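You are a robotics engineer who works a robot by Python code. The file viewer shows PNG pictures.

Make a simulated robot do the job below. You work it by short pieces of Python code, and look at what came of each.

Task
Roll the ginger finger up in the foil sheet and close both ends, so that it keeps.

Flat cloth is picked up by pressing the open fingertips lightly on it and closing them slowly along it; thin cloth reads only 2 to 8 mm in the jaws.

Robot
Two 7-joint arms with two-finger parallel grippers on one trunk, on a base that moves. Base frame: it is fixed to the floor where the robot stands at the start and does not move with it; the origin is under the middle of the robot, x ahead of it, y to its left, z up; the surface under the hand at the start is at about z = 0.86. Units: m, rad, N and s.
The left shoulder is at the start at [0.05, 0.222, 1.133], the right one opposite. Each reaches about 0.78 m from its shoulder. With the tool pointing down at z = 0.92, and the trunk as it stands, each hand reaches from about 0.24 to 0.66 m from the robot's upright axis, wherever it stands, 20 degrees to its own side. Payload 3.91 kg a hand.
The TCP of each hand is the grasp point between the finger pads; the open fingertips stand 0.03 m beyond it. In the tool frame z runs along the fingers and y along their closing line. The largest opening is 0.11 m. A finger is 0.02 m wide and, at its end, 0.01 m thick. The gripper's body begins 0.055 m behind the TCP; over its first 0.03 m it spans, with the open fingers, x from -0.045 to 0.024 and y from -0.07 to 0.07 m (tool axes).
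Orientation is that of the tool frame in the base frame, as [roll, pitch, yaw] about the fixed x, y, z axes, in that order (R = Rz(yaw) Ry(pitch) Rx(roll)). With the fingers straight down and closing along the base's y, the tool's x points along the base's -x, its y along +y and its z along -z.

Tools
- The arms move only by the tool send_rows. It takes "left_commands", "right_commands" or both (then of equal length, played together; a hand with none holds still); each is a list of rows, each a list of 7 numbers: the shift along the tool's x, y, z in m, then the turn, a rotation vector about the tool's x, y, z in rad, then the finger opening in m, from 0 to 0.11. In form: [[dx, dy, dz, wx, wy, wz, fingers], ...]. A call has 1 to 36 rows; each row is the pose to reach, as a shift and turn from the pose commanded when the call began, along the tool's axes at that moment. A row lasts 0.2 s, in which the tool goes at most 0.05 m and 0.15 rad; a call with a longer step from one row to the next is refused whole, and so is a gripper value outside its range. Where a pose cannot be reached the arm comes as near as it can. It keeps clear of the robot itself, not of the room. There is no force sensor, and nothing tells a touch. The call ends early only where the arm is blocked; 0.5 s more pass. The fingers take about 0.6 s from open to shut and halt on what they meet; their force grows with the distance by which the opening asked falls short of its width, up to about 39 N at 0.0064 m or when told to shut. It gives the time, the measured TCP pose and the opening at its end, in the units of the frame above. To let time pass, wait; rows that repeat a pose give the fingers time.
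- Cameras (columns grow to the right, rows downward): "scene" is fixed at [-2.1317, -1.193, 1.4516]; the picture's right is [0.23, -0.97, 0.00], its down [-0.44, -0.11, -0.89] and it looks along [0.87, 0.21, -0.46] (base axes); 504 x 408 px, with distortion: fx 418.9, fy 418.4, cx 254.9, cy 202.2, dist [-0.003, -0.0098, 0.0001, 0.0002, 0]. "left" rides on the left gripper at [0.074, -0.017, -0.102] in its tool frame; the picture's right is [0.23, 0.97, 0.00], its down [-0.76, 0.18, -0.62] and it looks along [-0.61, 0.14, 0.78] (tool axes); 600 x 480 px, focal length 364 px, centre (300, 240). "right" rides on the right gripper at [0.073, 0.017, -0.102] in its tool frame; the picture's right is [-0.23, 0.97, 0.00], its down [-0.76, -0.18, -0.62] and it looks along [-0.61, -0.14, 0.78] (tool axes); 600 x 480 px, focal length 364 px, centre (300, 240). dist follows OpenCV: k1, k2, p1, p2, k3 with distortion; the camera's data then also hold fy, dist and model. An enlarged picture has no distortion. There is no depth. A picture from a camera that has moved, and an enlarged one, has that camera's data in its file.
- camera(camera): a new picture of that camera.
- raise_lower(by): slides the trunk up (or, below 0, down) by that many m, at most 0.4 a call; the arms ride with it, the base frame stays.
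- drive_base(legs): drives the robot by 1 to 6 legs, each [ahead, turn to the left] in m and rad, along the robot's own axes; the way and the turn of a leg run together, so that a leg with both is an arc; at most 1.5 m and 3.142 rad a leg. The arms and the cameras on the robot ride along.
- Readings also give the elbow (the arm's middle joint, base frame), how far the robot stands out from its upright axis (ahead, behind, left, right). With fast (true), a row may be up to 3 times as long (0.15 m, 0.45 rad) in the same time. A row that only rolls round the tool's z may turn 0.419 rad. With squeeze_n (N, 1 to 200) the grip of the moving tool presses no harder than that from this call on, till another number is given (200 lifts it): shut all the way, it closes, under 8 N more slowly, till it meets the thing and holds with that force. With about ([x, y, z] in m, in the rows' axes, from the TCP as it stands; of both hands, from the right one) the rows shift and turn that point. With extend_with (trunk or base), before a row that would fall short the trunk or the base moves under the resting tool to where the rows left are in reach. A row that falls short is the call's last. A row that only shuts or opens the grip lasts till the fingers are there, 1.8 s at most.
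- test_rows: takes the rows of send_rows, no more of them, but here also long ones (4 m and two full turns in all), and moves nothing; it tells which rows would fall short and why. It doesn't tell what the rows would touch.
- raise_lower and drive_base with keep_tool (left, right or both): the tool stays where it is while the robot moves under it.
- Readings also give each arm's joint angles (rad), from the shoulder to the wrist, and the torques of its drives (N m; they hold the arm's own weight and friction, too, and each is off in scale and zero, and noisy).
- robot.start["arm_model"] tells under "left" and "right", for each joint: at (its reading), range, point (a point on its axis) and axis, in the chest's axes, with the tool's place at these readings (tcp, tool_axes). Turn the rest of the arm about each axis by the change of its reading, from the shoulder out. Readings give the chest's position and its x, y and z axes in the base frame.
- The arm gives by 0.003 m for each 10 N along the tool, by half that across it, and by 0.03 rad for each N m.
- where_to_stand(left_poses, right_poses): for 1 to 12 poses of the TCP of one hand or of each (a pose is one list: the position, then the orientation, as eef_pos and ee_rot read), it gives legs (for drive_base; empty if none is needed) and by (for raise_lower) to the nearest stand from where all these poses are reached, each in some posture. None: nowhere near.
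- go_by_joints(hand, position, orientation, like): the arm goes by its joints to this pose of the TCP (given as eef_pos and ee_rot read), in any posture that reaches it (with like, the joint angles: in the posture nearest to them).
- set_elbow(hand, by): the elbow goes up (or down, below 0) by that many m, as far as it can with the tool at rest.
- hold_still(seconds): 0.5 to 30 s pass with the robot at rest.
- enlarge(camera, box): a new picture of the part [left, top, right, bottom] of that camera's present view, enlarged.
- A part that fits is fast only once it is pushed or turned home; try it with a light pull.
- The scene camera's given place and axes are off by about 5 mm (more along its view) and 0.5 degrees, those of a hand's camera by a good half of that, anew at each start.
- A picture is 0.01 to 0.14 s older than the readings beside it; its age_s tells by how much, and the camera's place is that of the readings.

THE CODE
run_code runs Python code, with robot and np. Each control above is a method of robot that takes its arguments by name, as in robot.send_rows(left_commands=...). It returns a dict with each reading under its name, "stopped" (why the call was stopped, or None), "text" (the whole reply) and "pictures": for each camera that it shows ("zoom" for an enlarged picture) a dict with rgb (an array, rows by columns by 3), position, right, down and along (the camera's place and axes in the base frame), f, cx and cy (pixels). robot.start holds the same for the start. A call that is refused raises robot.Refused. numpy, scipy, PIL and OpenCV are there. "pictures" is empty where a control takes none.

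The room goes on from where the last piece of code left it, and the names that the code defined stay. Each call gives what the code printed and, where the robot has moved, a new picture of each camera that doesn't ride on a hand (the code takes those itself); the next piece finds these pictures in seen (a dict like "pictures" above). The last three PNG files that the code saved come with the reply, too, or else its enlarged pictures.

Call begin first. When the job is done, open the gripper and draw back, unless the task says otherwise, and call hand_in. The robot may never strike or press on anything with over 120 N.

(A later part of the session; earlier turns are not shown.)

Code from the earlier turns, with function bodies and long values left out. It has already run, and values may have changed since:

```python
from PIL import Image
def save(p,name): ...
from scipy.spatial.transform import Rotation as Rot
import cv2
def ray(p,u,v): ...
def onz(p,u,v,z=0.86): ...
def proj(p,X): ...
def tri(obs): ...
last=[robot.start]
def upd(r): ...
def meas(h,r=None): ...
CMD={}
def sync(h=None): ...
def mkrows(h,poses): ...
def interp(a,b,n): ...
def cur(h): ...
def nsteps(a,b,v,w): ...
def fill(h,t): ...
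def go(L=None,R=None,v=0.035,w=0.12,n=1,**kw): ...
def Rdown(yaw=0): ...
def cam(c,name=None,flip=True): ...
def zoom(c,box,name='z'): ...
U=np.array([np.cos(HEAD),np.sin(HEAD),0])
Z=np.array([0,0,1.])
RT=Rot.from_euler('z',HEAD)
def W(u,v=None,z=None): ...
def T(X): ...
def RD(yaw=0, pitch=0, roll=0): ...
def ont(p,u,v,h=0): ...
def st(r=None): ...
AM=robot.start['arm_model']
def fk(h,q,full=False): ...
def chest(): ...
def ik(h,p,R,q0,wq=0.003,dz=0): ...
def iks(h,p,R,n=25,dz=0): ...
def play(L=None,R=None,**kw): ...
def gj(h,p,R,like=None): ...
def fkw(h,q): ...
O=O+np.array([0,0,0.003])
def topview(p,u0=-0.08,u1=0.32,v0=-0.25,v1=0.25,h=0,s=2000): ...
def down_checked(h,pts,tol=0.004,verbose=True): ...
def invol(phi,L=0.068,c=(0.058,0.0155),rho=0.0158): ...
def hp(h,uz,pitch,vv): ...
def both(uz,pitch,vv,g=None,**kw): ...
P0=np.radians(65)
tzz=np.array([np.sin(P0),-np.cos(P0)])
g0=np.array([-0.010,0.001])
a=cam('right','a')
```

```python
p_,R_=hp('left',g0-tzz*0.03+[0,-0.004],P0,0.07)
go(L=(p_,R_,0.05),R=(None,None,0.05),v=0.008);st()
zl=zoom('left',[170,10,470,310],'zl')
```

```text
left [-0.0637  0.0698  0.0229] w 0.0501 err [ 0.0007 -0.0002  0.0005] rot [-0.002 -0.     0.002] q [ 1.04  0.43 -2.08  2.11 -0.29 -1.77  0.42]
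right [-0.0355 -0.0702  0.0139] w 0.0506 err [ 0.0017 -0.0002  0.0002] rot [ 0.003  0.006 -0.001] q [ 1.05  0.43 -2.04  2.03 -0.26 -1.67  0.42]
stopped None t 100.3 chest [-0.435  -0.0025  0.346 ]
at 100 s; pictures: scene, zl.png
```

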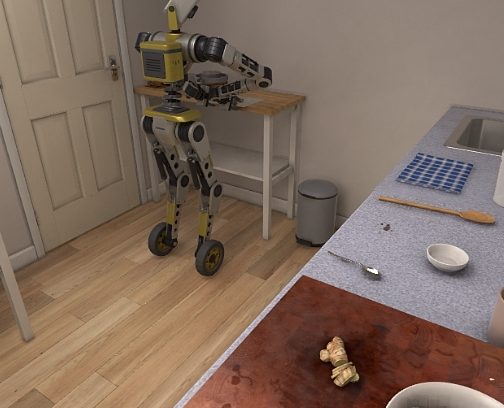

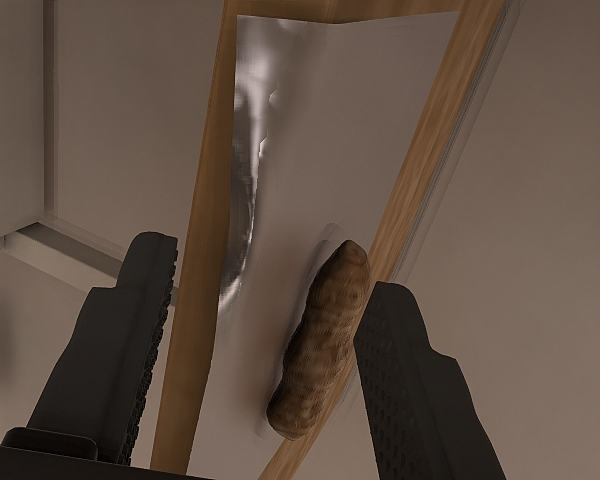

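```python
cl=np.array([np.cos(P0),np.sin(P0)])
def low(c,g): return np.array(c)+cl*g/2
both(low((-0.035,-0.022),0.05),P0,0.07,0.05,v=0.008)
both(low((-0.009,-0.027),0.05),P0,0.07,0.05,v=0.006);st()
zl=zoom('left',[170,10,470,310],'zl0')
both(low((-0.008,-0.006),0.025),P0,0.07,0.025,n=8);st()
zl=zoom('left',[170,10,470,310],'zl');zr=zoom('right',[150,10,450,310],'zr')
```

```text
left [-0.0256  0.0695  0.0092] w 0.0503 err [-0.     -0.0005  0.0009] rot [-0.002  0.001  0.002] q [ 1.06  0.43 -2.04  1.99 -0.26 -1.63  0.43]
right [-0.0251 -0.0688  0.0105] w 0.0506 err [0.0005 0.0012 0.0022] rot [ 0.003  0.006 -0.001] q [ 1.05  0.43 -2.03  1.99 -0.26 -1.63  0.42]
stopped None t 102.6 chest [-0.4341 -0.0025  0.3487]
left [-0.0306  0.0699  0.0184] w 0.0256 err [-0.0007 -0.0001  0.0004] rot [0.001 0.005 0.   ] q [ 1.07  0.44 -2.04  2.03 -0.25 -1.65  0.41]
right [-0.0292 -0.0699  0.0179] w 0.026 err [ 0.0007  0.0001 -0.0001] rot [0.003 0.014 0.004] q [ 1.06  0.44 -2.02  2.03 -0.24 -1.65  0.4 ]
stopped None t 104.6 chest [-0.434  -0.0026  0.3487]
at 105 s; pictures: scene, zl0.png, zl.png, zr.png
```

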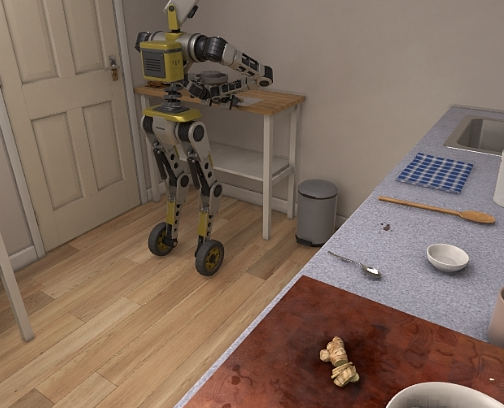

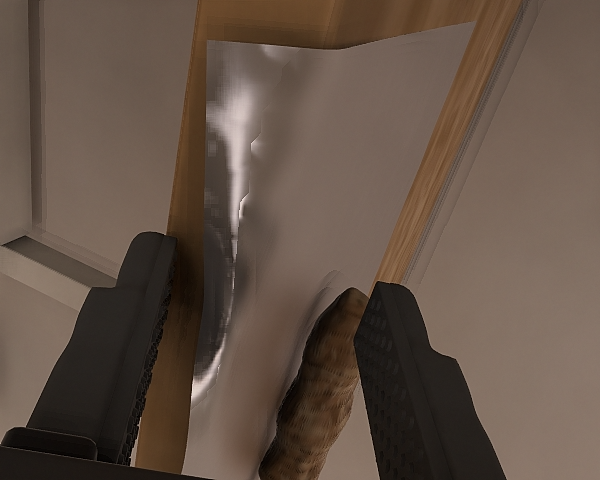

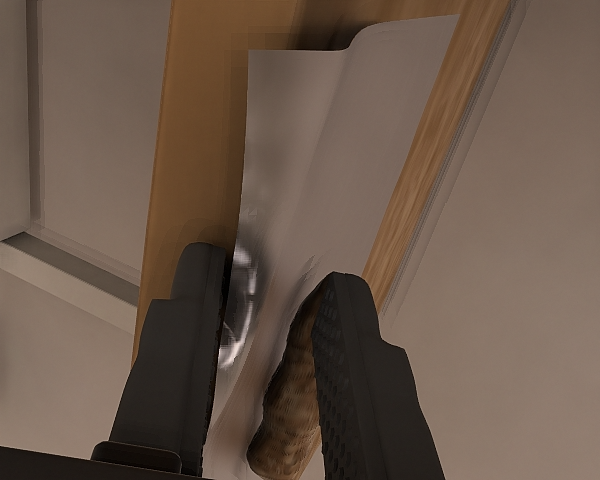

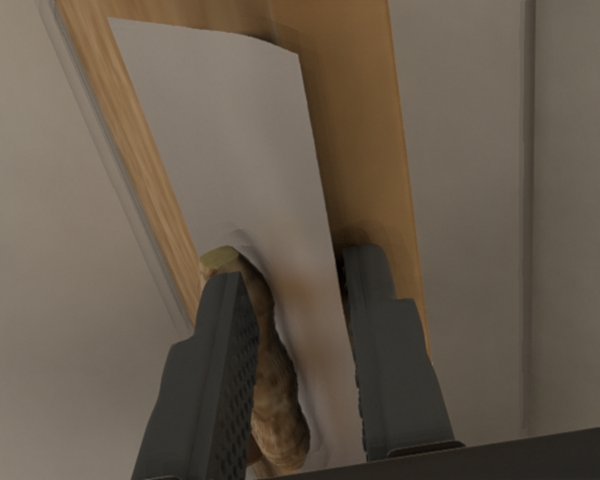

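```python
both((-0.007,0.003),P0,0.07,0.0,n=8,squeeze_n=10)
both((-0.007,0.003),P0,0.07,0.0,n=3);st()
zl=zoom('left',[150,0,450,310],'zl');zr=zoom('right',[150,0,450,310],'zr');zoom('scene',[205,75,285,125],'z2')
```

```text
left [-0.034   0.0686  0.0173] w 0.0015 err [ 0.0002 -0.0014  0.0016] rot [ 0.002 -0.001 -0.003] q [ 1.08  0.44 -2.06  2.03 -0.26 -1.66  0.42]
right [-0.0338 -0.0704  0.0172] w 0.0017 err [ 0.0004 -0.0004  0.0015] rot [0.008 0.003 0.001] q [ 1.05  0.44 -2.03  2.03 -0.27 -1.66  0.41]
stopped None t 109.6 chest [-0.4341 -0.002   0.3478]
at 110 s; pictures: scene, zl.png, zr.png, z2.png
```

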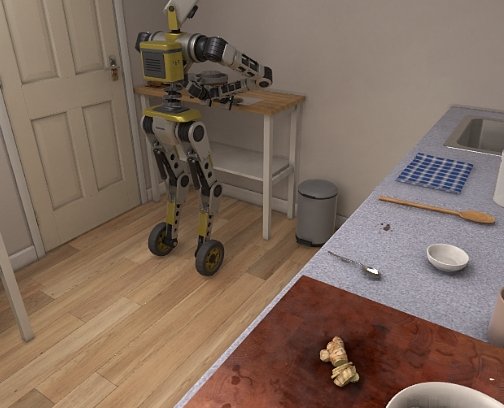

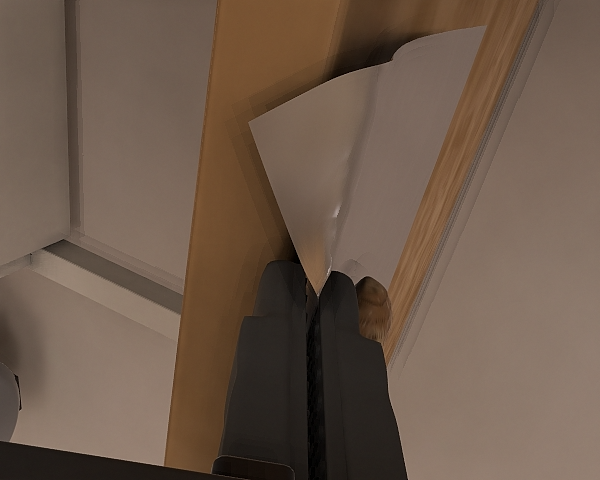

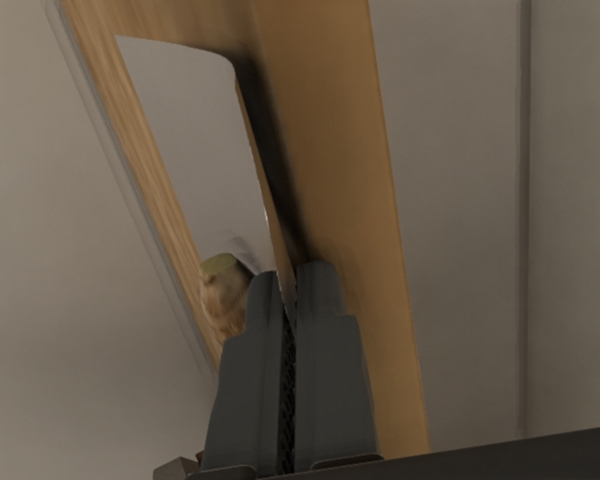

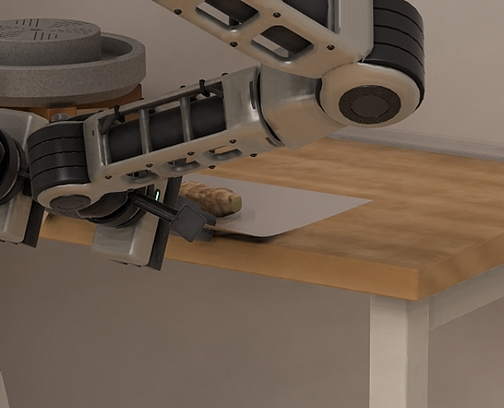

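```python
def arc(ph0,ph1,pt0,pt1,n,LL,LR,vv=0.07):
    L_=[];R__=[]
    for t in np.arange(1,n+1)/n:
        ph=np.radians(ph0+(ph1-ph0)*t);pt=np.radians(pt0+(pt1-pt0)*t)
        L_.append((*hp('left',invol(ph,LL[0]+(LL[1]-LL[0])*t),pt,vv),0.0));R__.append((*hp('right',invol(ph,LR[0]+(LR[1]-LR[0])*t),pt,-vv),0.0))
    return play(L_,R__)
arc(3,60,65,28,18,(0.065,0.072),(0.065,0.067));st()
a=cam('right','a');b=cam('left','b');zoom('scene',[205,70,285,120],'z2')
```

```text
left [0.004  0.0672 0.0838] w 0.0015 err [ 0.0015 -0.0028  0.0017] rot [ 0.004 -0.001 -0.005] q [ 1.33  0.52 -1.65  2.    0.81 -1.46 -0.03]
right [ 0.0078 -0.0693  0.0791] w 0.0017 err [0.0028 0.0007 0.0013] rot [ 0.004  0.009 -0.003] q [ 1.3   0.52 -1.62  1.98  0.8  -1.46 -0.04]
stopped None t 113.7 chest [-0.4339 -0.002   0.348 ]
at 114 s; pictures: scene, a.png, b.png, z2.png
```

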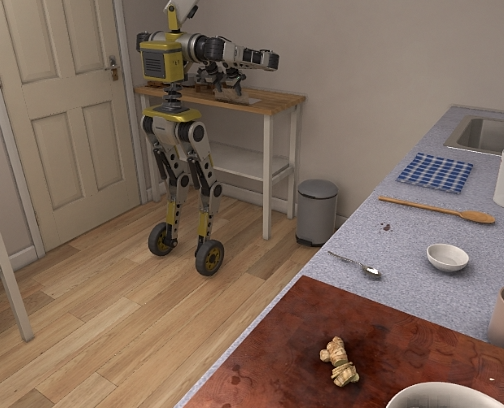

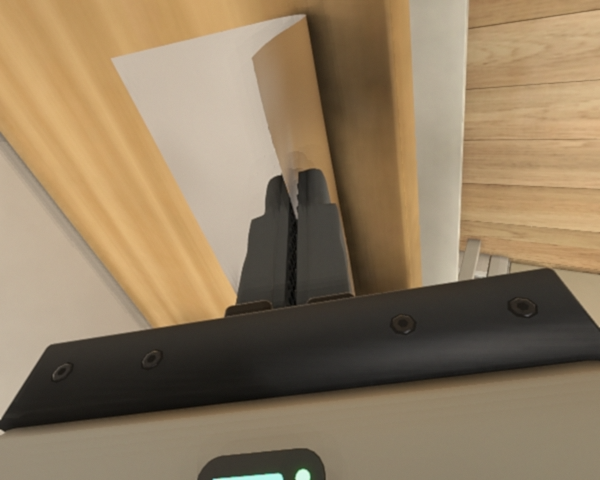

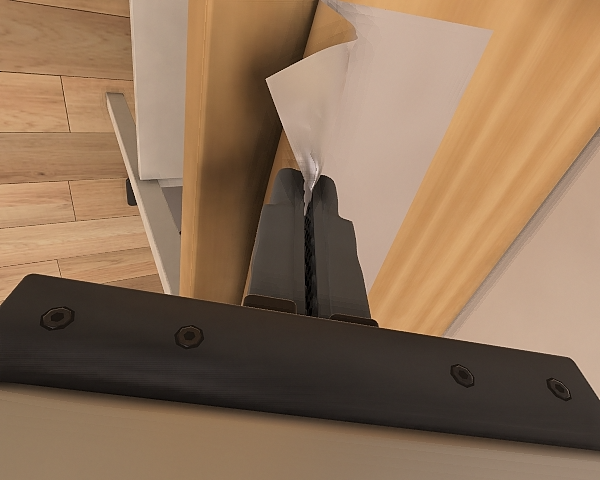

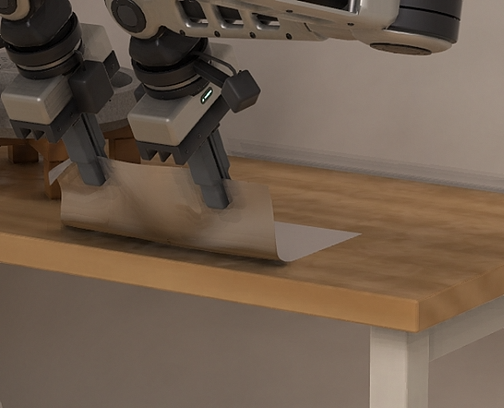

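```python
print(ont(a,111,58),ont(b,492,31))
arc(60,115,28,-15,16,(0.072,0.073),(0.067,0.069));st()
a=cam('right','a');b=cam('left','b');zoom('scene',[205,70,285,120],'z2')
```

```text
[ 0.17   -0.1181  0.    ] [0.1676 0.1316 0.    ]
left [0.0697 0.0693 0.089 ] w 0.0015 err [ 0.0008 -0.0007  0.0004] rot [ 0.006 -0.001 -0.004] q [ 1.37  0.2  -1.46  1.    1.55 -1.71 -0.77]
right [ 0.0673 -0.0711  0.0847] w 0.0017 err [ 0.0001 -0.0011 -0.0002] rot [ 0.003  0.003 -0.   ] q [ 1.35  0.21 -1.45  1.02  1.55 -1.7  -0.75]
stopped None t 117.5 chest [-0.4344 -0.0026  0.3475]
at 118 s; pictures: scene, a.png, b.png, z2.png
```

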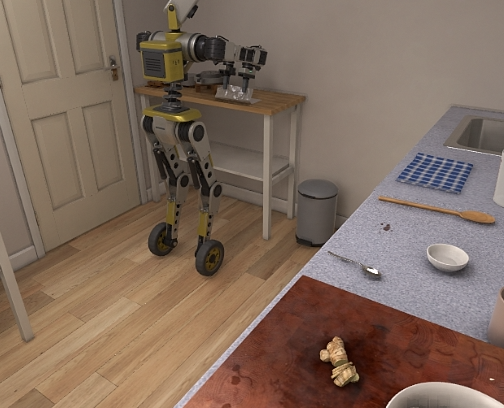

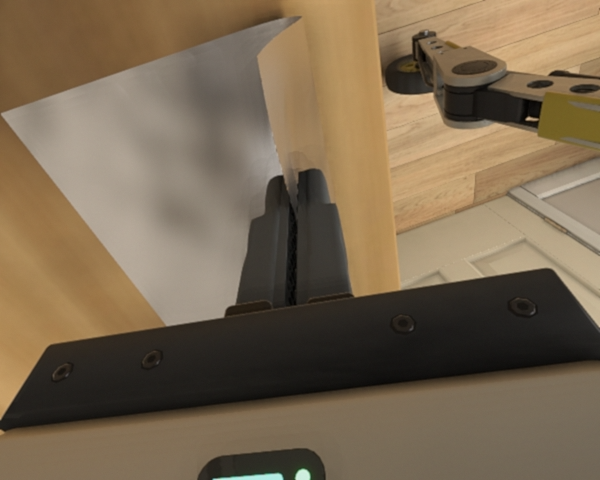

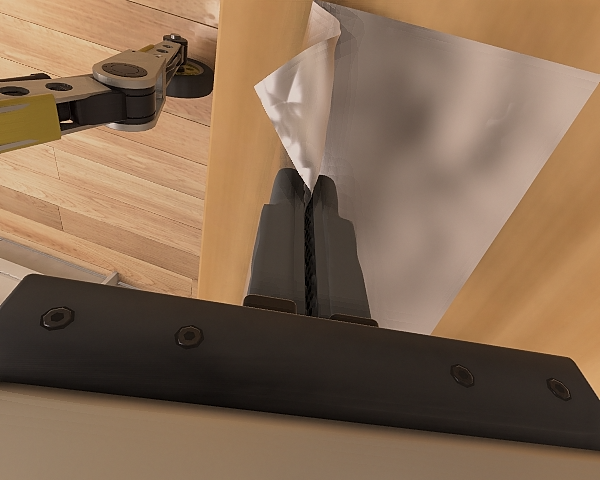

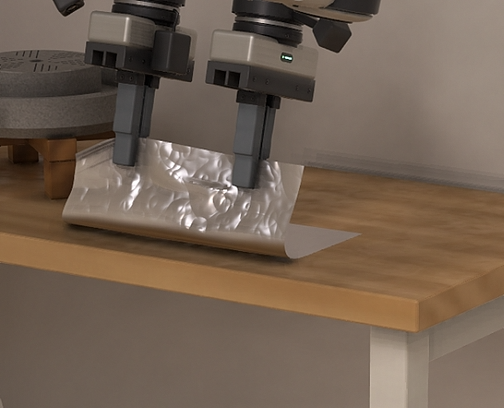

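```python
def onv(p,x,y,v):
    o,d=ray(p,x,y);o=T(o);d=RT.inv().apply(d);return o+d*(v-o[1])/d[1]
def onu(p,x,y,u):
    o,d=ray(p,x,y);o=T(o);d=RT.inv().apply(d);return o+d*(u-o[0])/d[0]
print(ont(a,1,113),ont(a,200,42),ont(b,450,35))
for uv in [(1,113),(200,42),(285,16),(301,17),(275,37),(258,56)]:print(onv(a,*uv,-0.120))
for uv in [(450,35),(325,2),(314,2),(338,20),(340,33),(300,55),(254,86)]:print(onv(b,*uv,0.133))
zoom('right',[200,0,400,200],'zr');zoom('left',[200,0,400,200],'zl')
```

```text
[ 0.1691 -0.119   0.    ] [ 0.0787 -0.1223  0.    ] [0.1021 0.1307 0.    ]
[ 0.1655 -0.12    0.0073]
[ 0.0788 -0.12   -0.0202]
[ 0.035 -0.12  -0.019]
[ 0.0319 -0.12    0.0002]
[ 0.0507 -0.12    0.03  ]
[ 0.062  -0.12    0.0549]
[0.0983 0.133  0.0349]
[0.0548 0.133  0.0534]
[0.0535 0.133  0.0643]
[0.0658 0.133  0.0904]
[0.0697 0.133  0.1104]
[0.0693 0.133  0.1406]
[0.0698 0.133  0.1591]
at 118 s; pictures: zr.png, zl.png
```

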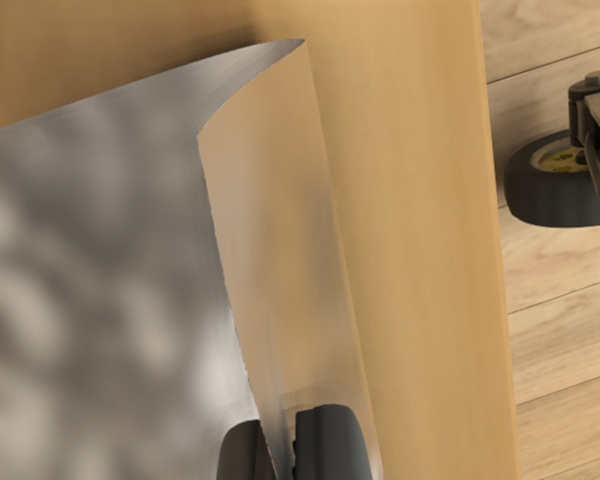

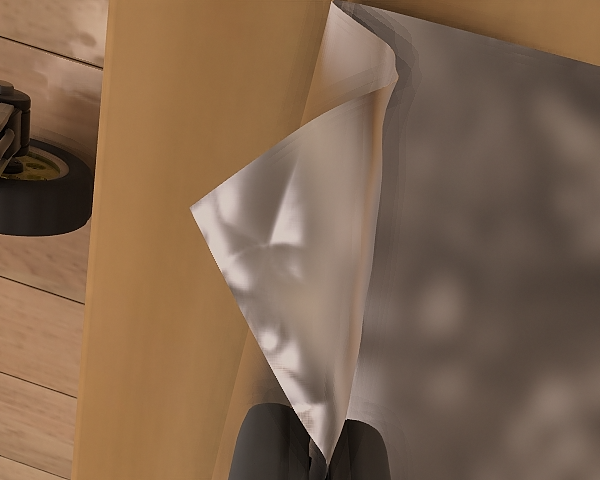

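```python
def invol(phi,L=0.068,c=(0.048,0.0155),rho=0.0158):
    l=L-rho*phi
    return np.array([c[0]-rho*np.sin(phi)-l*np.cos(phi),c[1]-rho*np.cos(phi)+l*np.sin(phi)])
print(invol(np.radians(128),0.077),invol(np.radians(128),0.073),invol(np.radians(155),0.077))
arc(128,155,-15,-24,9,(0.078,0.078),(0.074,0.075));st()
zoom('scene',[205,70,285,120],'z2')
go(L=(None,None,0.016),R=(None,None,0.016),n=3)
def back(h,d): return CMD[h][0]-CMD[h][1].apply([0,0,d])
go(L=(back('left',0.015),),R=(back('right',0.015),),v=0.005)
go(L=(W(0.06,0.13,0.13),RD(-np.pi/2),0.06),R=(W(0.06,-0.13,0.13),RD(np.pi/2),0.06),v=0.015);st()
a=cam('right','a');b=cam('left','b');zoom('scene',[205,70,285,120],'z3')
```

```text
[0.0612 0.0581] [0.0588 0.0549] [0.0724 0.0443]
left [0.0874 0.0688 0.0743] w 0.0015 err [ 0.0019 -0.0012  0.0022] rot [ 0.005  0.001 -0.004] q [ 1.36 -0.05 -1.47  0.45  1.58 -1.8  -1.06]
right [ 0.0835 -0.0697  0.0717] w 0.0017 err [0.0007 0.0003 0.0008] rot [ 0.001  0.003 -0.003] q [ 1.35 -0.01 -1.46  0.52  1.58 -1.8  -1.02]
stopped None t 120.2 chest [-0.4344 -0.0024  0.3475]
left [0.062  0.1265 0.1304] w 0.0607 err [ 0.002  -0.0035  0.0004] rot [-0.002  0.002 -0.002] q [ 1.45  0.52 -1.47  1.49  1.47 -1.6  -0.61]
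right [ 0.0631 -0.1299  0.1304] w 0.0601 err [0.0031 0.0001 0.0004] rot [0.006 0.009 0.001] q [ 1.44  0.53 -1.46  1.49  1.46 -1.61 -0.61]
stopped None t 124.6 chest [-0.4338 -0.0028  0.344 ]
at 125 s; pictures: scene, a.png, b.png, z3.png
```

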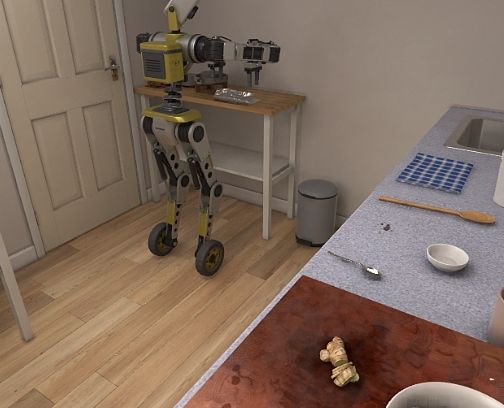

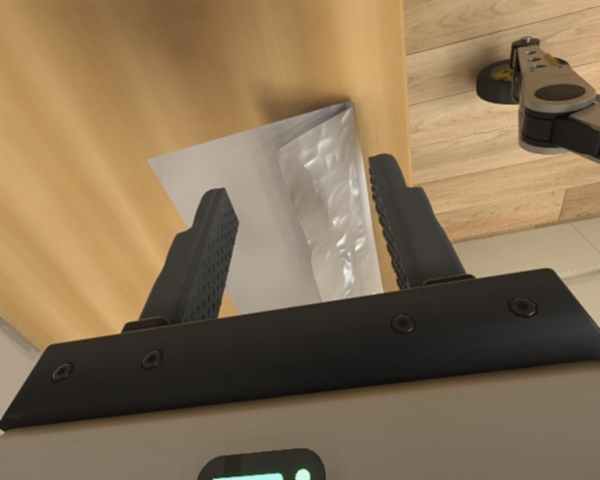

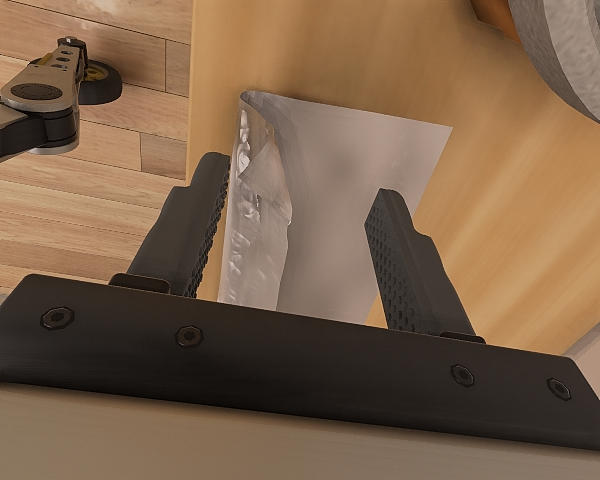

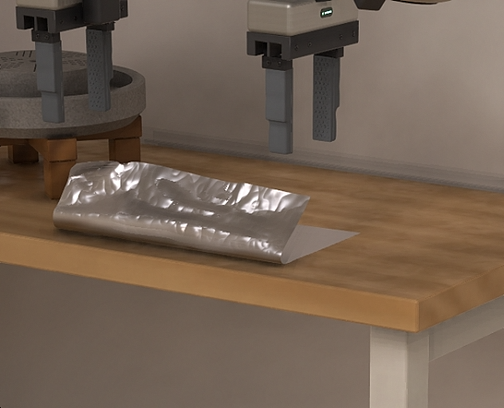

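```python
def sideview(p,v,u0=-0.02,u1=0.2,z0=-0.02,z1=0.09,s=4000,grid=0.02):
    us=np.arange(u0,u1,1/s);zs=np.arange(z1,z0,-1/s);zz,uu=np.meshgrid(zs,us,indexing='ij')
    X=O+RT.apply(np.c_[uu.ravel(),np.full(uu.size,v),zz.ravel()]);d=X-p['position'];w=d@p['along']
    mx=(p['cx']+p['f']*(d@p['right'])/w-0.5).reshape(uu.shape).astype('f');my=(p['cy']+p['f']*(d@p['down'])/w-0.5).reshape(uu.shape).astype('f')
    im=np.ascontiguousarray(cv2.remap(p['rgb'],mx,my,cv2.INTER_CUBIC))
    for u in np.arange(np.ceil(u0/grid)*grid,u1,grid):
        x=int((u-u0)*s);cv2.putText(im,'%.2f'%u,(x+2,12),0,0.4,(255,255,0),1)
        for z in np.arange(np.ceil(z0/grid)*grid,z1,grid):
            y=int((z1-z)*s);cv2.drawMarker(im,(x,y),(0,255,255),cv2.MARKER_CROSS,5,1)
    for z in np.arange(np.ceil(z0/grid)*grid,z1,grid):cv2.putText(im,'%.2f'%z,(0,int((z1-z)*s)-2),0,0.4,(255,255,0),1)
    return im
def zoomat(c,X,half=0.06,name=None):
    p=robot.camera(camera=c)['pictures'][c] if c!='scene' else seen['scene']
    uv=proj(p,W(X));d=(W(X)-p['position'])@p['along'];hw=max(p['f']*half/d,50);hh=hw*0.8
    H,Wd=p['rgb'].shape[:2];x=np.clip(uv[0],hw,Wd-hw);y=np.clip(uv[1],hh,H-hh)
    q=robot.enlarge(camera=c,box=[int(max(0,x-hw)),int(max(0,y-hh)),int(min(Wd,x+hw)),int(min(H,y+hh))])['pictures']['zoom']
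    if name: save(q,name+'.png')
    return q
def sv(im,name): Image.fromarray(im).save(name+'.png')
go(R=(W(0.07,-0.2,0.12),RD(np.pi/2,0,0.3),0.11))
go(R=(W(0.07,-0.19,0.05),RD(np.pi/2,0,0.75),0.11),v=0.02);st()
a=zoomat('right',(0.07,-0.08,0.03),0.11);print(T(a['position']))
sv(sideview(a,-0.12,u1=0.18),'s1');sv(sideview(a,-0.05,u1=0.18),'s2')
```

```text
left [0.0619 0.1269 0.1318] w 0.0607 err [ 0.0019 -0.0031  0.0018] rot [-0.002  0.004 -0.002] q [ 1.44  0.52 -1.48  1.49  1.46 -1.59 -0.61]
right [ 0.0705 -0.1913  0.0488] w 0.11 err [ 0.0005 -0.0013 -0.0012] rot [ 0.005  0.003 -0.01 ] q [ 0.99  0.8  -1.17  1.3   1.94 -1.17 -1.32]
stopped None t 127.5 chest [-0.4345 -0.0019  0.3488]
[ 0.0533 -0.313   0.074 ]
at 127 s; pictures: scene, s1.png, s2.png
```

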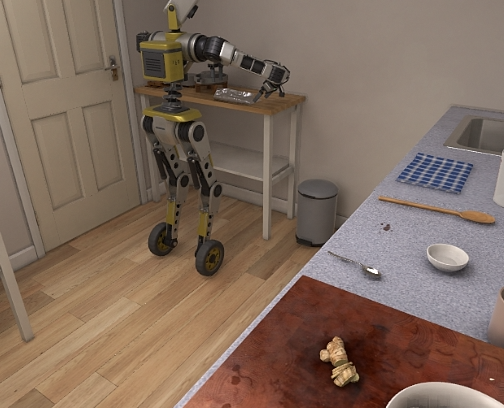

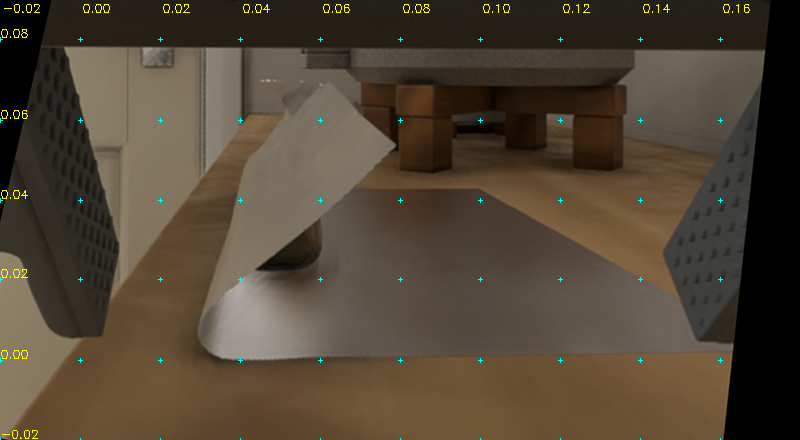

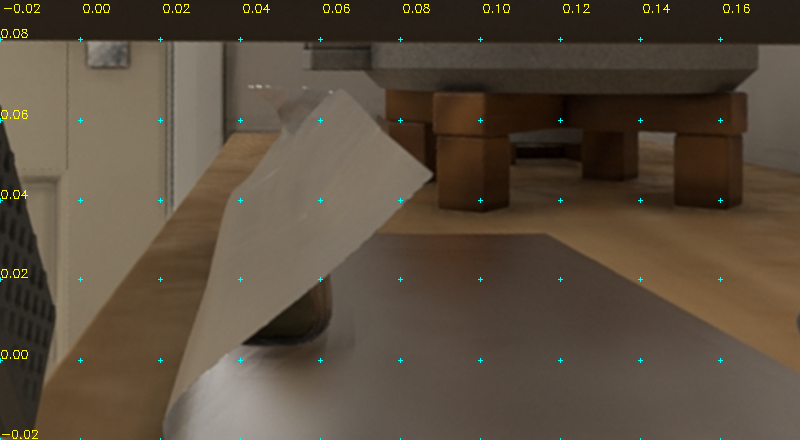

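```python
def tipL(u,z,v=0.0,pitch=0,yaw=0):
    R_=RD(yaw,pitch);return W(u,v,z)-R_.apply([0,0,0.03]),R_
go(L=(W(0.075,0.04,0.14),RD(0),0.06))
go(L=tipL(0.078,0.075),v=0.015);st()
ims=[]
def snap(v=-0.12,u0=-0.0,u1=0.16,z1=0.07,s=3500):
    q=zoomat('right',((u0+u1)/2,-0.08,0.03),0.11);return sideview(q,v,u0=u0,u1=u1,z0=-0.012,z1=z1,s=s)
def grid(ims,nc=2):
    ims=list(ims)
    while len(ims)%nc: ims.append(np.zeros_like(ims[0]))
    return np.vstack([np.hstack(ims[i:i+nc]) for i in range(0,len(ims),nc)])
ims.append(snap(-0.04))
for u,z in [(0.079,0.055),(0.083,0.043),(0.085,0.031)]:
    go(L=tipL(u,z),v=0.004);ims.append(snap(-0.04))
st();sv(grid(ims),'s1')
```

```text
left [ 0.0793 -0.0014  0.1042] w 0.0607 err [ 0.0013 -0.0014 -0.0008] rot [0.005 0.    0.001] q [ 1.39  0.1  -1.46  1.12  1.37 -1.58  1.01]
right [ 0.0706 -0.19    0.0484] w 0.11 err [ 0.0006 -0.     -0.0016] rot [ 0.004  0.003 -0.008] q [ 0.99  0.8  -1.17  1.3   1.94 -1.17 -1.32]
stopped None t 132.0 chest [-0.4346 -0.002   0.3482]
left [ 0.086  -0.0007  0.0622] w 0.0607 err [ 0.001  -0.0007  0.0012] rot [0.003 0.    0.001] q [ 1.32  0.07 -1.48  1.03  1.32 -1.5   0.96]
right [ 0.0705 -0.19    0.0488] w 0.11 err [ 0.0005  0.     -0.0012] rot [ 0.004  0.003 -0.008] q [ 0.99  0.8  -1.17  1.3   1.94 -1.17 -1.32]
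stopped None t 136.2 chest [-0.4348 -0.0019  0.3481]
at 136 s; pictures: scene, s1.png
```

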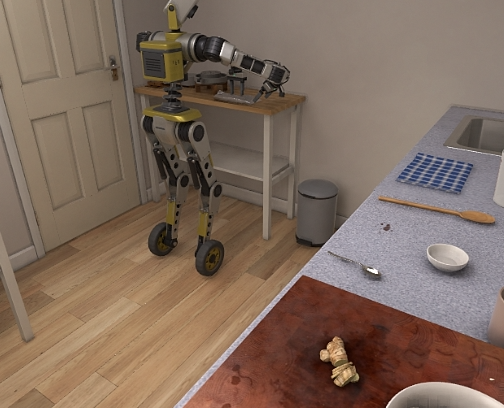

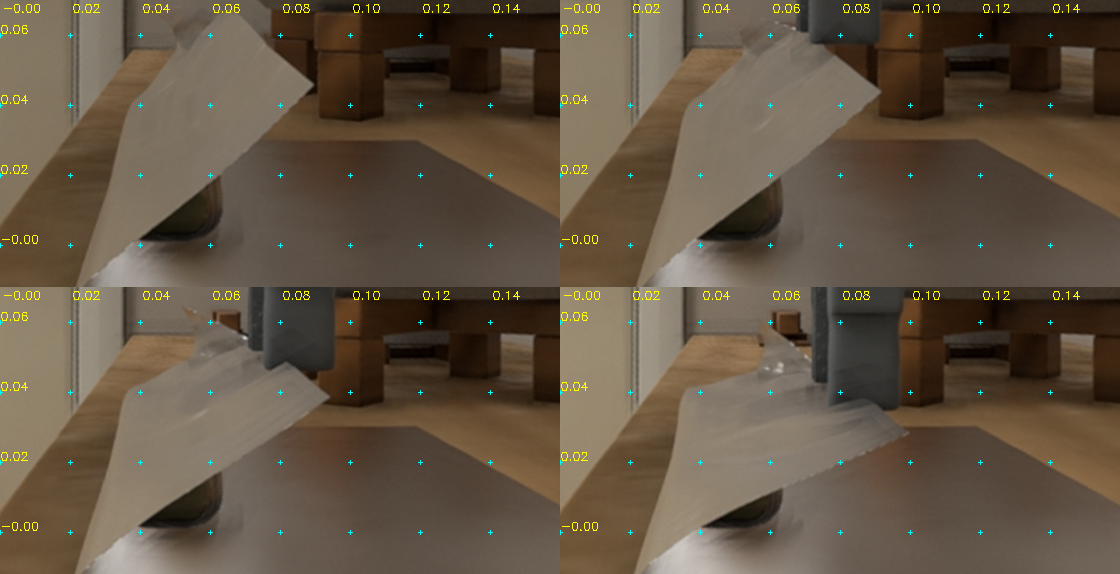

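```python
ims=[]
for u,z in [(0.084,0.022),(0.082,0.014),(0.079,0.008),(0.077,0.005)]:
    go(L=tipL(u,z),v=0.003);ims.append(snap(-0.04))
st();sv(grid(ims),'s1');zoom('scene',[205,70,285,120],'z3');b=cam('left','b')
```

```text
left [ 0.0778 -0.0004  0.0347] w 0.0607 err [ 0.0008 -0.0004 -0.0003] rot [0.003 0.    0.001] q [ 1.27  0.07 -1.5   1.04  1.29 -1.46  0.97]
right [ 0.0705 -0.19    0.0487] w 0.11 err [ 0.0005  0.     -0.0013] rot [ 0.004  0.003 -0.008] q [ 0.99  0.8  -1.17  1.3   1.94 -1.17 -1.32]
stopped None t 140.0 chest [-0.4348 -0.0019  0.3481]
at 140 s; pictures: scene, s1.png, z3.png, b.png
```

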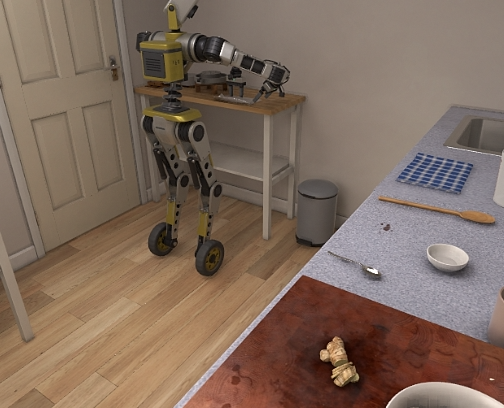

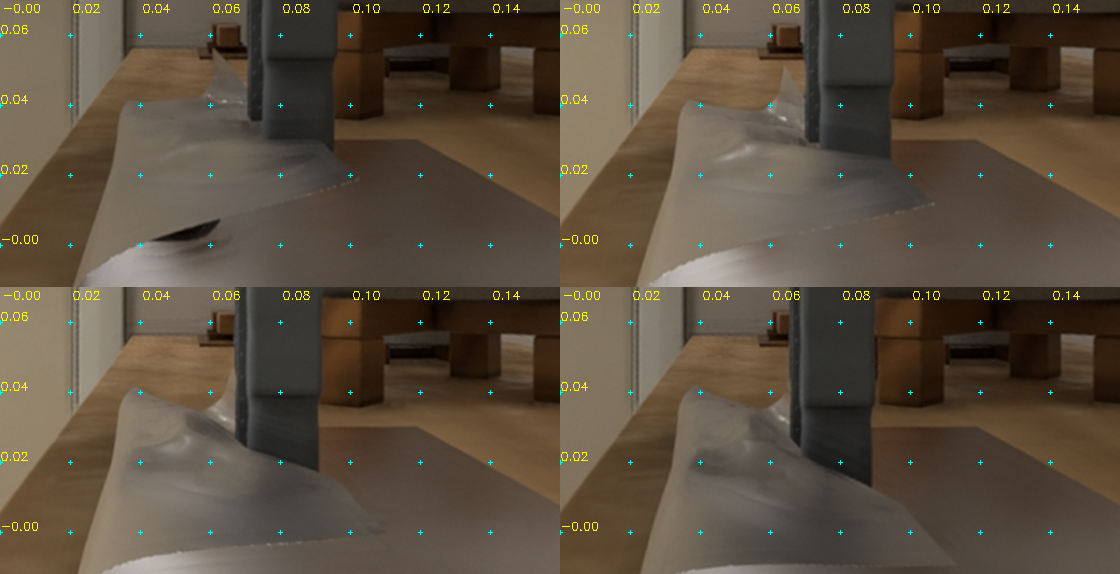

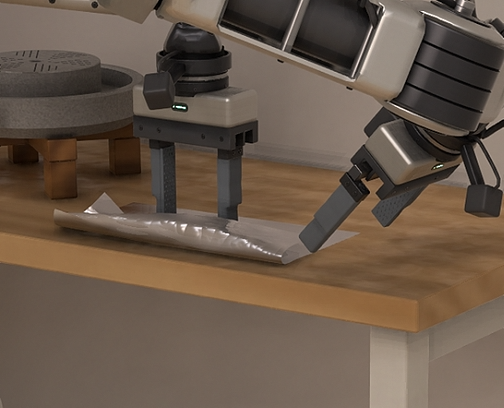

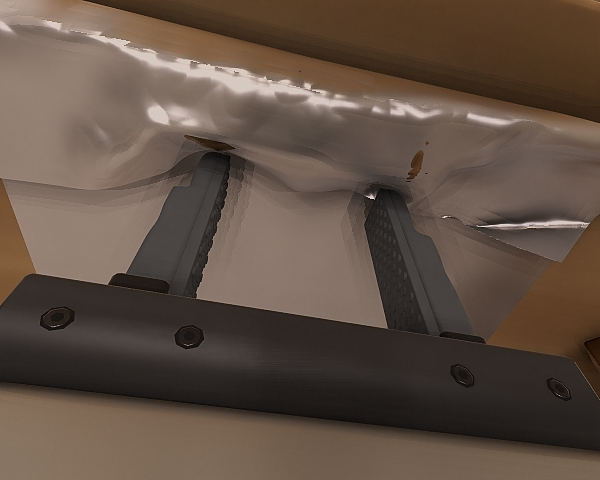

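```python
go(L=tipL(0.081,0.012),v=0.003);go(L=tipL(0.085,0.06),v=0.01)
im=snap(-0.12);sv(im,'s1')
go(L=(W(0.10,0.0,0.15),RD(0,-0.15),0.11))
b=zoomat('left',(0.07,0,0.02),0.15);sv(topview(b,u0=-0.01,u1=0.18,v0=-0.15,v1=0.15,h=0.015,s=3500),'top')
b2=zoomat('left',(0.06,0,0.02),0.07,'zl')
```

```text
at 143 s; pictures: scene, s1.png, top.png, zl.png
```

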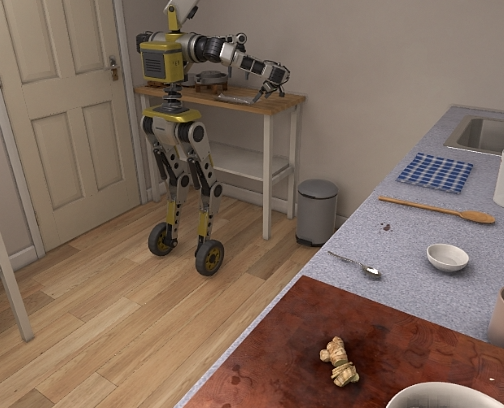

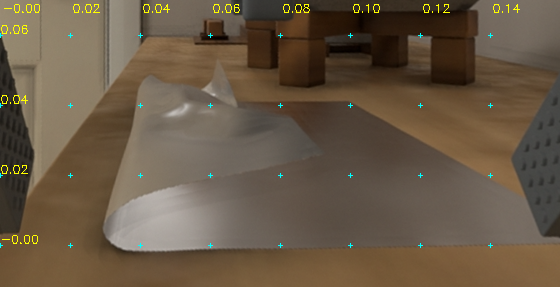

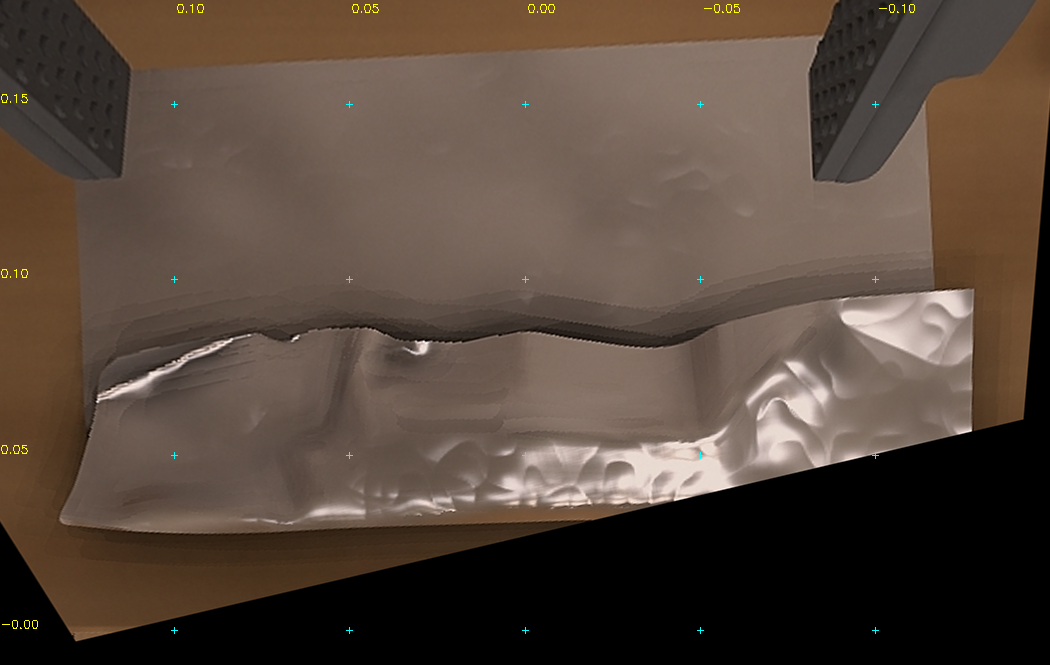

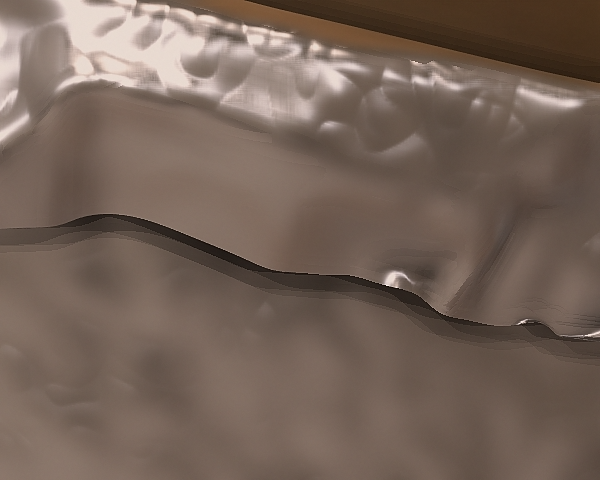

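```python
PR=np.radians(68)
def rollpose(c,th,off,r=0.017,s0=0.004,p=None,vv=-0.003,cz=0.0155,yaw=0.0):
    p=PR if p is None else p
    xh=np.array([np.cos(p),np.sin(p)]);zh=np.array([np.sin(p),-np.cos(p)])
    K=np.array([c+r*th,cz])+(r+off)*xh
    t=K+(s0+r*th)*zh+0.01*xh
    R_=RT*Rot.from_euler('z',yaw)*RT.inv()*RD(-np.pi,p)
    return W(t[0],vv,t[1])-R_.apply([0,0,0.03]),R_
q=np.array(last[0]['left_joint angles'])
for R_,P_ in [(RD(-np.pi/2),W(0.06,0.03,0.15)),(RD(-np.pi),W(0.06,0.03,0.15)),(RD(-np.pi,0.6),W(0.05,0.0,0.12)),rollpose(0.048,0,0.03)[::-1],rollpose(0.048,0,0.0)[::-1],rollpose(0.048,np.pi,0.0)[::-1]]:
    q,e=ik('left',P_,R_,q);print(T(P_),q.round(2),round(e,3))
go(L=(W(0.06,0.04,0.16),RD(-np.pi/2),0.05))
go(L=(W(0.06,0.03,0.16),RD(-np.pi+0.001)))
go(L=(W(0.05,0.0,0.12),RD(-np.pi,0.6)))
go(L=rollpose(0.048,0,0.03),v=0.02);st()
BASE=[]
for th in np.radians([0,45,90,135,180]):
    r=go(L=rollpose(0.048,th,0.035),v=0.01);BASE.append((np.array(r['left_joint angles']),np.array(r['left_joint torques'])));print(BASE[-1],T(meas('left')[0])-T(CMD['left'][0]))
go(L=rollpose(0.048,0,0.03),v=0.02)
zoom('scene',[195,60,295,125],'z3');b=cam('left','b')
```

```text
[0.06 0.03 0.15] [ 1.47  0.24 -1.44  1.34  1.45 -1.65 -0.49] 0.0
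[0.06 0.03 0.15] [ 1.5   0.24 -1.48  1.34  1.48 -1.63 -2.06] 0.0
[ 0.05 -0.    0.12] [ 1.41  0.28 -1.62  1.77  0.8  -1.48 -1.6 ] 0.0
[ 0.0452 -0.003   0.0781] [ 1.27  0.21 -1.95  1.82 -0.   -1.59 -1.2 ] 0.0
[ 0.034  -0.003   0.0503] [ 1.21  0.19 -1.99  1.78 -0.05 -1.59 -1.16] 0.0
[ 0.1369 -0.003   0.0303] [ 1.23  0.13 -1.96  1.37 -0.01 -1.23 -1.18] 0.0
left [ 0.0465 -0.004   0.0795] w 0.05 err [ 0.0013 -0.001   0.0014] rot [ 0.004 -0.003  0.002] q [ 1.31  0.18 -2.    1.8   0.03 -1.58 -1.15]
right [ 0.0706 -0.19    0.0488] w 0.11 err [ 0.0006 -0.     -0.0012] rot [ 0.004  0.003 -0.008] q [ 1.    0.81 -1.19  1.3   1.95 -1.16 -1.33]
stopped None t 152.8 chest [-0.435  -0.0022  0.3503]
(array([ 1.319,  0.187, -1.995,  1.805,  0.044, -1.58 , -1.159]), array([12.49, -0.39,  5.45,  1.55, -0.77, -0.25, -0.01])) [ 0.0018 -0.002  -0.0001]
(array([ 1.319,  0.182, -1.986,  1.712,  0.047, -1.492, -1.171]), array([13.13, -1.6 ,  5.39,  0.82, -0.8 , -0.28, -0.01])) [ 0.0016 -0.0018  0.001 ]
(array([ 1.34 ,  0.168, -1.997,  1.62 ,  0.07 , -1.405, -1.166]), array([13.36, -0.39,  5.23,  0.69, -0.91, -0.27,  0.05])) [ 0.001  -0.0004  0.0009]
(array([ 1.333,  0.15 , -1.988,  1.51 ,  0.075, -1.312, -1.182]), array([13.91, -0.74,  5.5 ,  0.35, -0.85, -0.27,  0.04])) [ 0.0009 -0.0015  0.0014]
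(array([ 1.323,  0.126, -1.981,  1.389,  0.08 , -1.222, -1.196]), array([13.94, -1.35,  5.2 ,  0.03, -0.92, -0.22,  0.09])) [ 0.0005 -0.0016  0.0004]
at 159 s; pictures: scene, z3.png, b.png
```

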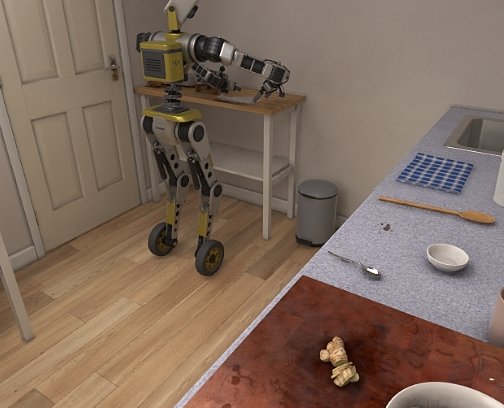

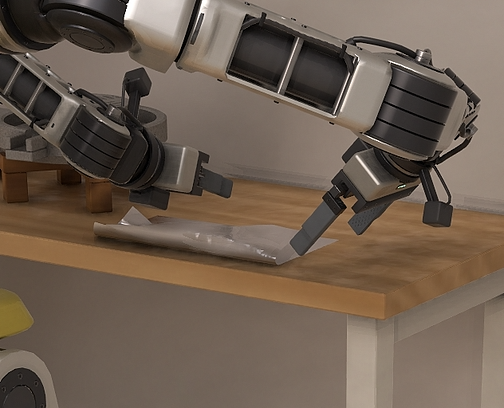

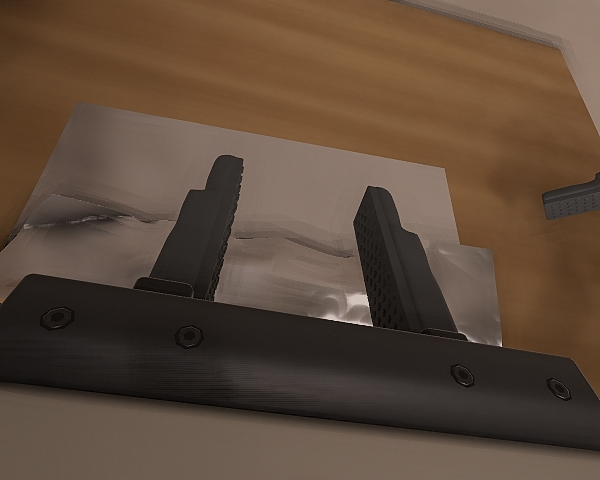

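```python
def jac(h,q,P):
    c,A=chest();m=AM[h];Rm=np.eye(3);t=np.zeros(3);J=[]
    for i in range(7):
        p=np.array(m['point'][i]);a=np.array(m['axis'][i]);a=a/np.linalg.norm(a)
        J.append(np.cross(A@Rm@a,P-(c+A@(Rm@p+t))))
        Ri=Rot.from_rotvec(a*(q[i]-m['at'][i])).as_matrix();t=Rm@(p-Ri@p)+t;Rm=Rm@Ri
    return np.array(J)
def Fn(th,s0=0.004,r_=0.017):
    r=last[0];p,R_=meas('left');K=p+R_.apply([-0.01,0,0.03-s0-r_*th])
    J=jac('left',r['left_joint angles'],K)@R_.apply([1,0,0])
    b5=np.interp(th,[0,np.pi],[-0.80,-0.90])
    return -(r['left_joint torques'][4]-b5)/J[4]
def en():
    p,R_=meas('left');return (p-CMD['left'][0])@R_.apply([1,0,0])
off=0.014
go(L=rollpose(0.048,0,off),v=0.008)
while off>-0.006:
    off-=0.002;go(L=rollpose(0.048,0,off),n=1);F=Fn(0);print(round(off,4),round(F,1),round(en(),4))
    if F>3:break
sv(snap(-0.04),'s1');b=cam('left','b')
```

```text
0.012 -0.5 0.0008
0.01 -0.5 0.0019
0.008 -0.6 -0.0004
0.006 -0.5 0.0012
0.004 -0.4 0.0018
0.002 -0.5 0.0012
0.0 -0.8 0.0001
-0.002 -0.6 0.0004
-0.004 -0.6 0.0017
-0.006 -0.5 0.0009
at 165 s; pictures: scene, s1.png, b.png
```

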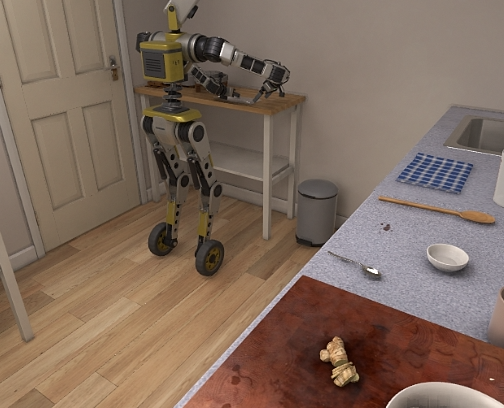

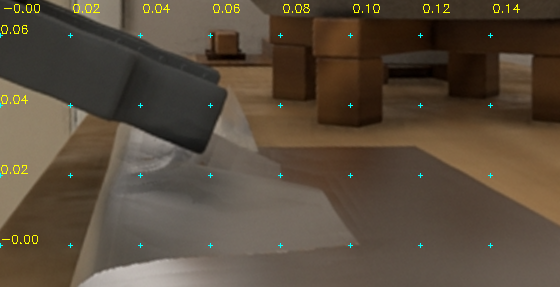

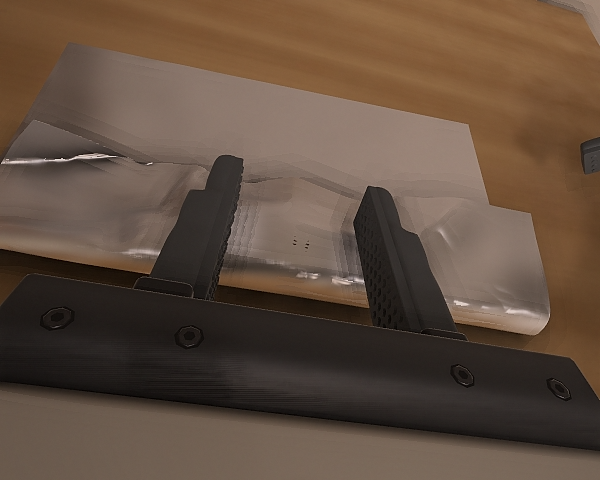

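```python
while off>-0.016:
    off-=0.001;go(L=rollpose(0.048,0,off),n=1);F=Fn(0);print(round(off,4),round(F,1),round(en(),4))
    if F>2:break
sv(snap(-0.04),'s1');b=cam('left','b')
```

```text
-0.007 -0.6 0.0003
-0.008 1.5 0.0005
-0.009 1.9 0.0015
-0.01 3.9 0.0022
at 167 s; pictures: scene, s1.png, b.png
```

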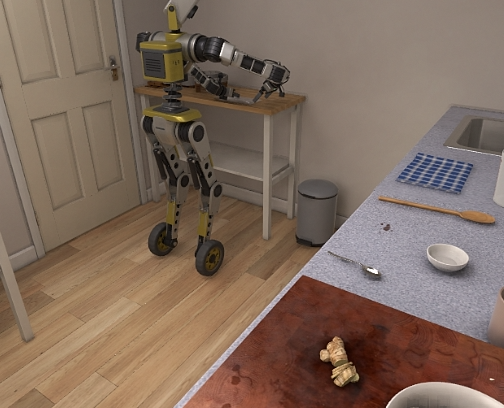

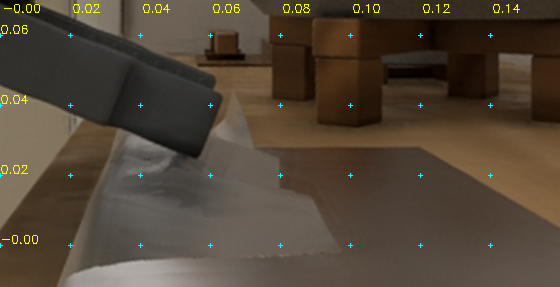

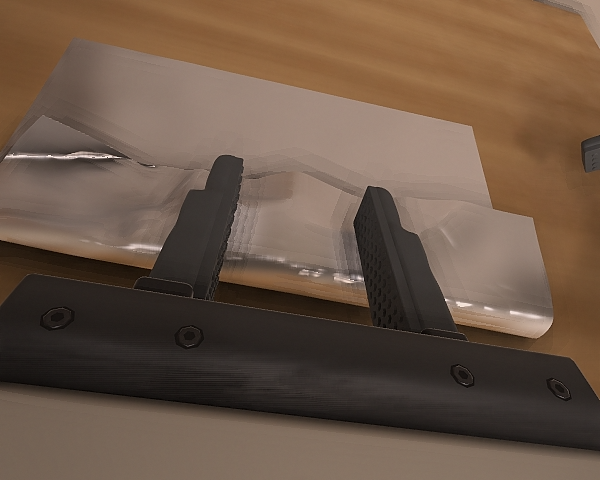

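```python
xh=np.array([np.cos(PR),np.sin(PR)]);zh=np.array([np.sin(PR),-np.cos(PR)])
def corner():
    p,R_=meas('left');return T(p+R_.apply([-0.01,0,0.03])),T(p+R_.apply([-0.045,0,-0.055]))
def hs(t,a=0.0175,b=0.0125): return np.sqrt((b*np.cos(t))**2+(a*np.sin(t))**2)
RS={'th':0.0}
def rollsteps(n,dth=np.radians(10),Ft=3.5,r_=0.0155,ff=0.7,snaps=3):
    ims=[]
    for i in range(n):
        th=RS['th'];F=Fn(th,0.002,r_)
        d=r_*dth*(np.array([1,0])+zh)+np.array([0,1])*ff*(hs(th+dth)-hs(th))+xh*ff*(hs(th+dth-0.38)-hs(th-0.38))
        d=d+xh*np.clip((F-Ft)*0.00035,-0.0015,0.003)
        go(L=(CMD['left'][0]+U*d[0]+Z*d[1],),n=2);RS['th']=th+dth
        c1,c2=corner();print(round(np.degrees(RS['th'])),'F',round(Fn(RS['th'],0.002,r_),1),'e',round(en(),4),'tip',c1[[0,2]],'body',c2[[0,2]])
        if (i+1)%snaps==0: ims.append(snap(-0.04,0.01,0.17))
        if min(c1[2],c2[2])<0.005: print('low');break
    return ims
ims=rollsteps(8,snaps=2);sv(grid(ims),'s1');b=cam('left','b');zoom('scene',[205,70,285,120],'z3')
```

```text
10 F 3.5 e 0.0025 tip [0.0608 0.0217] body [-0.0311  0.0206]
20 F 3.5 e 0.0006 tip [0.064  0.0196] body [-0.028   0.0185]
30 F 3.4 e 0.0009 tip [0.0691 0.0196] body [-0.0229  0.0186]
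40 F 3.1 e 0.0033 tip [0.0763 0.0211] body [-0.0157  0.0203]
50 F 2.8 e 0.0017 tip [0.0828 0.0189] body [-0.0091  0.018 ]
60 F -0.1 e 0.0009 tip [0.0872 0.018 ] body [-0.0047  0.0176]
70 F 0.5 e 0.0007 tip [0.0911 0.0171] body [-0.0008  0.0165]
80 F 0.7 e 0.0014 tip [0.0957 0.0169] body [0.0037 0.0163]
at 174 s; pictures: scene, s1.png, b.png, z3.png
```

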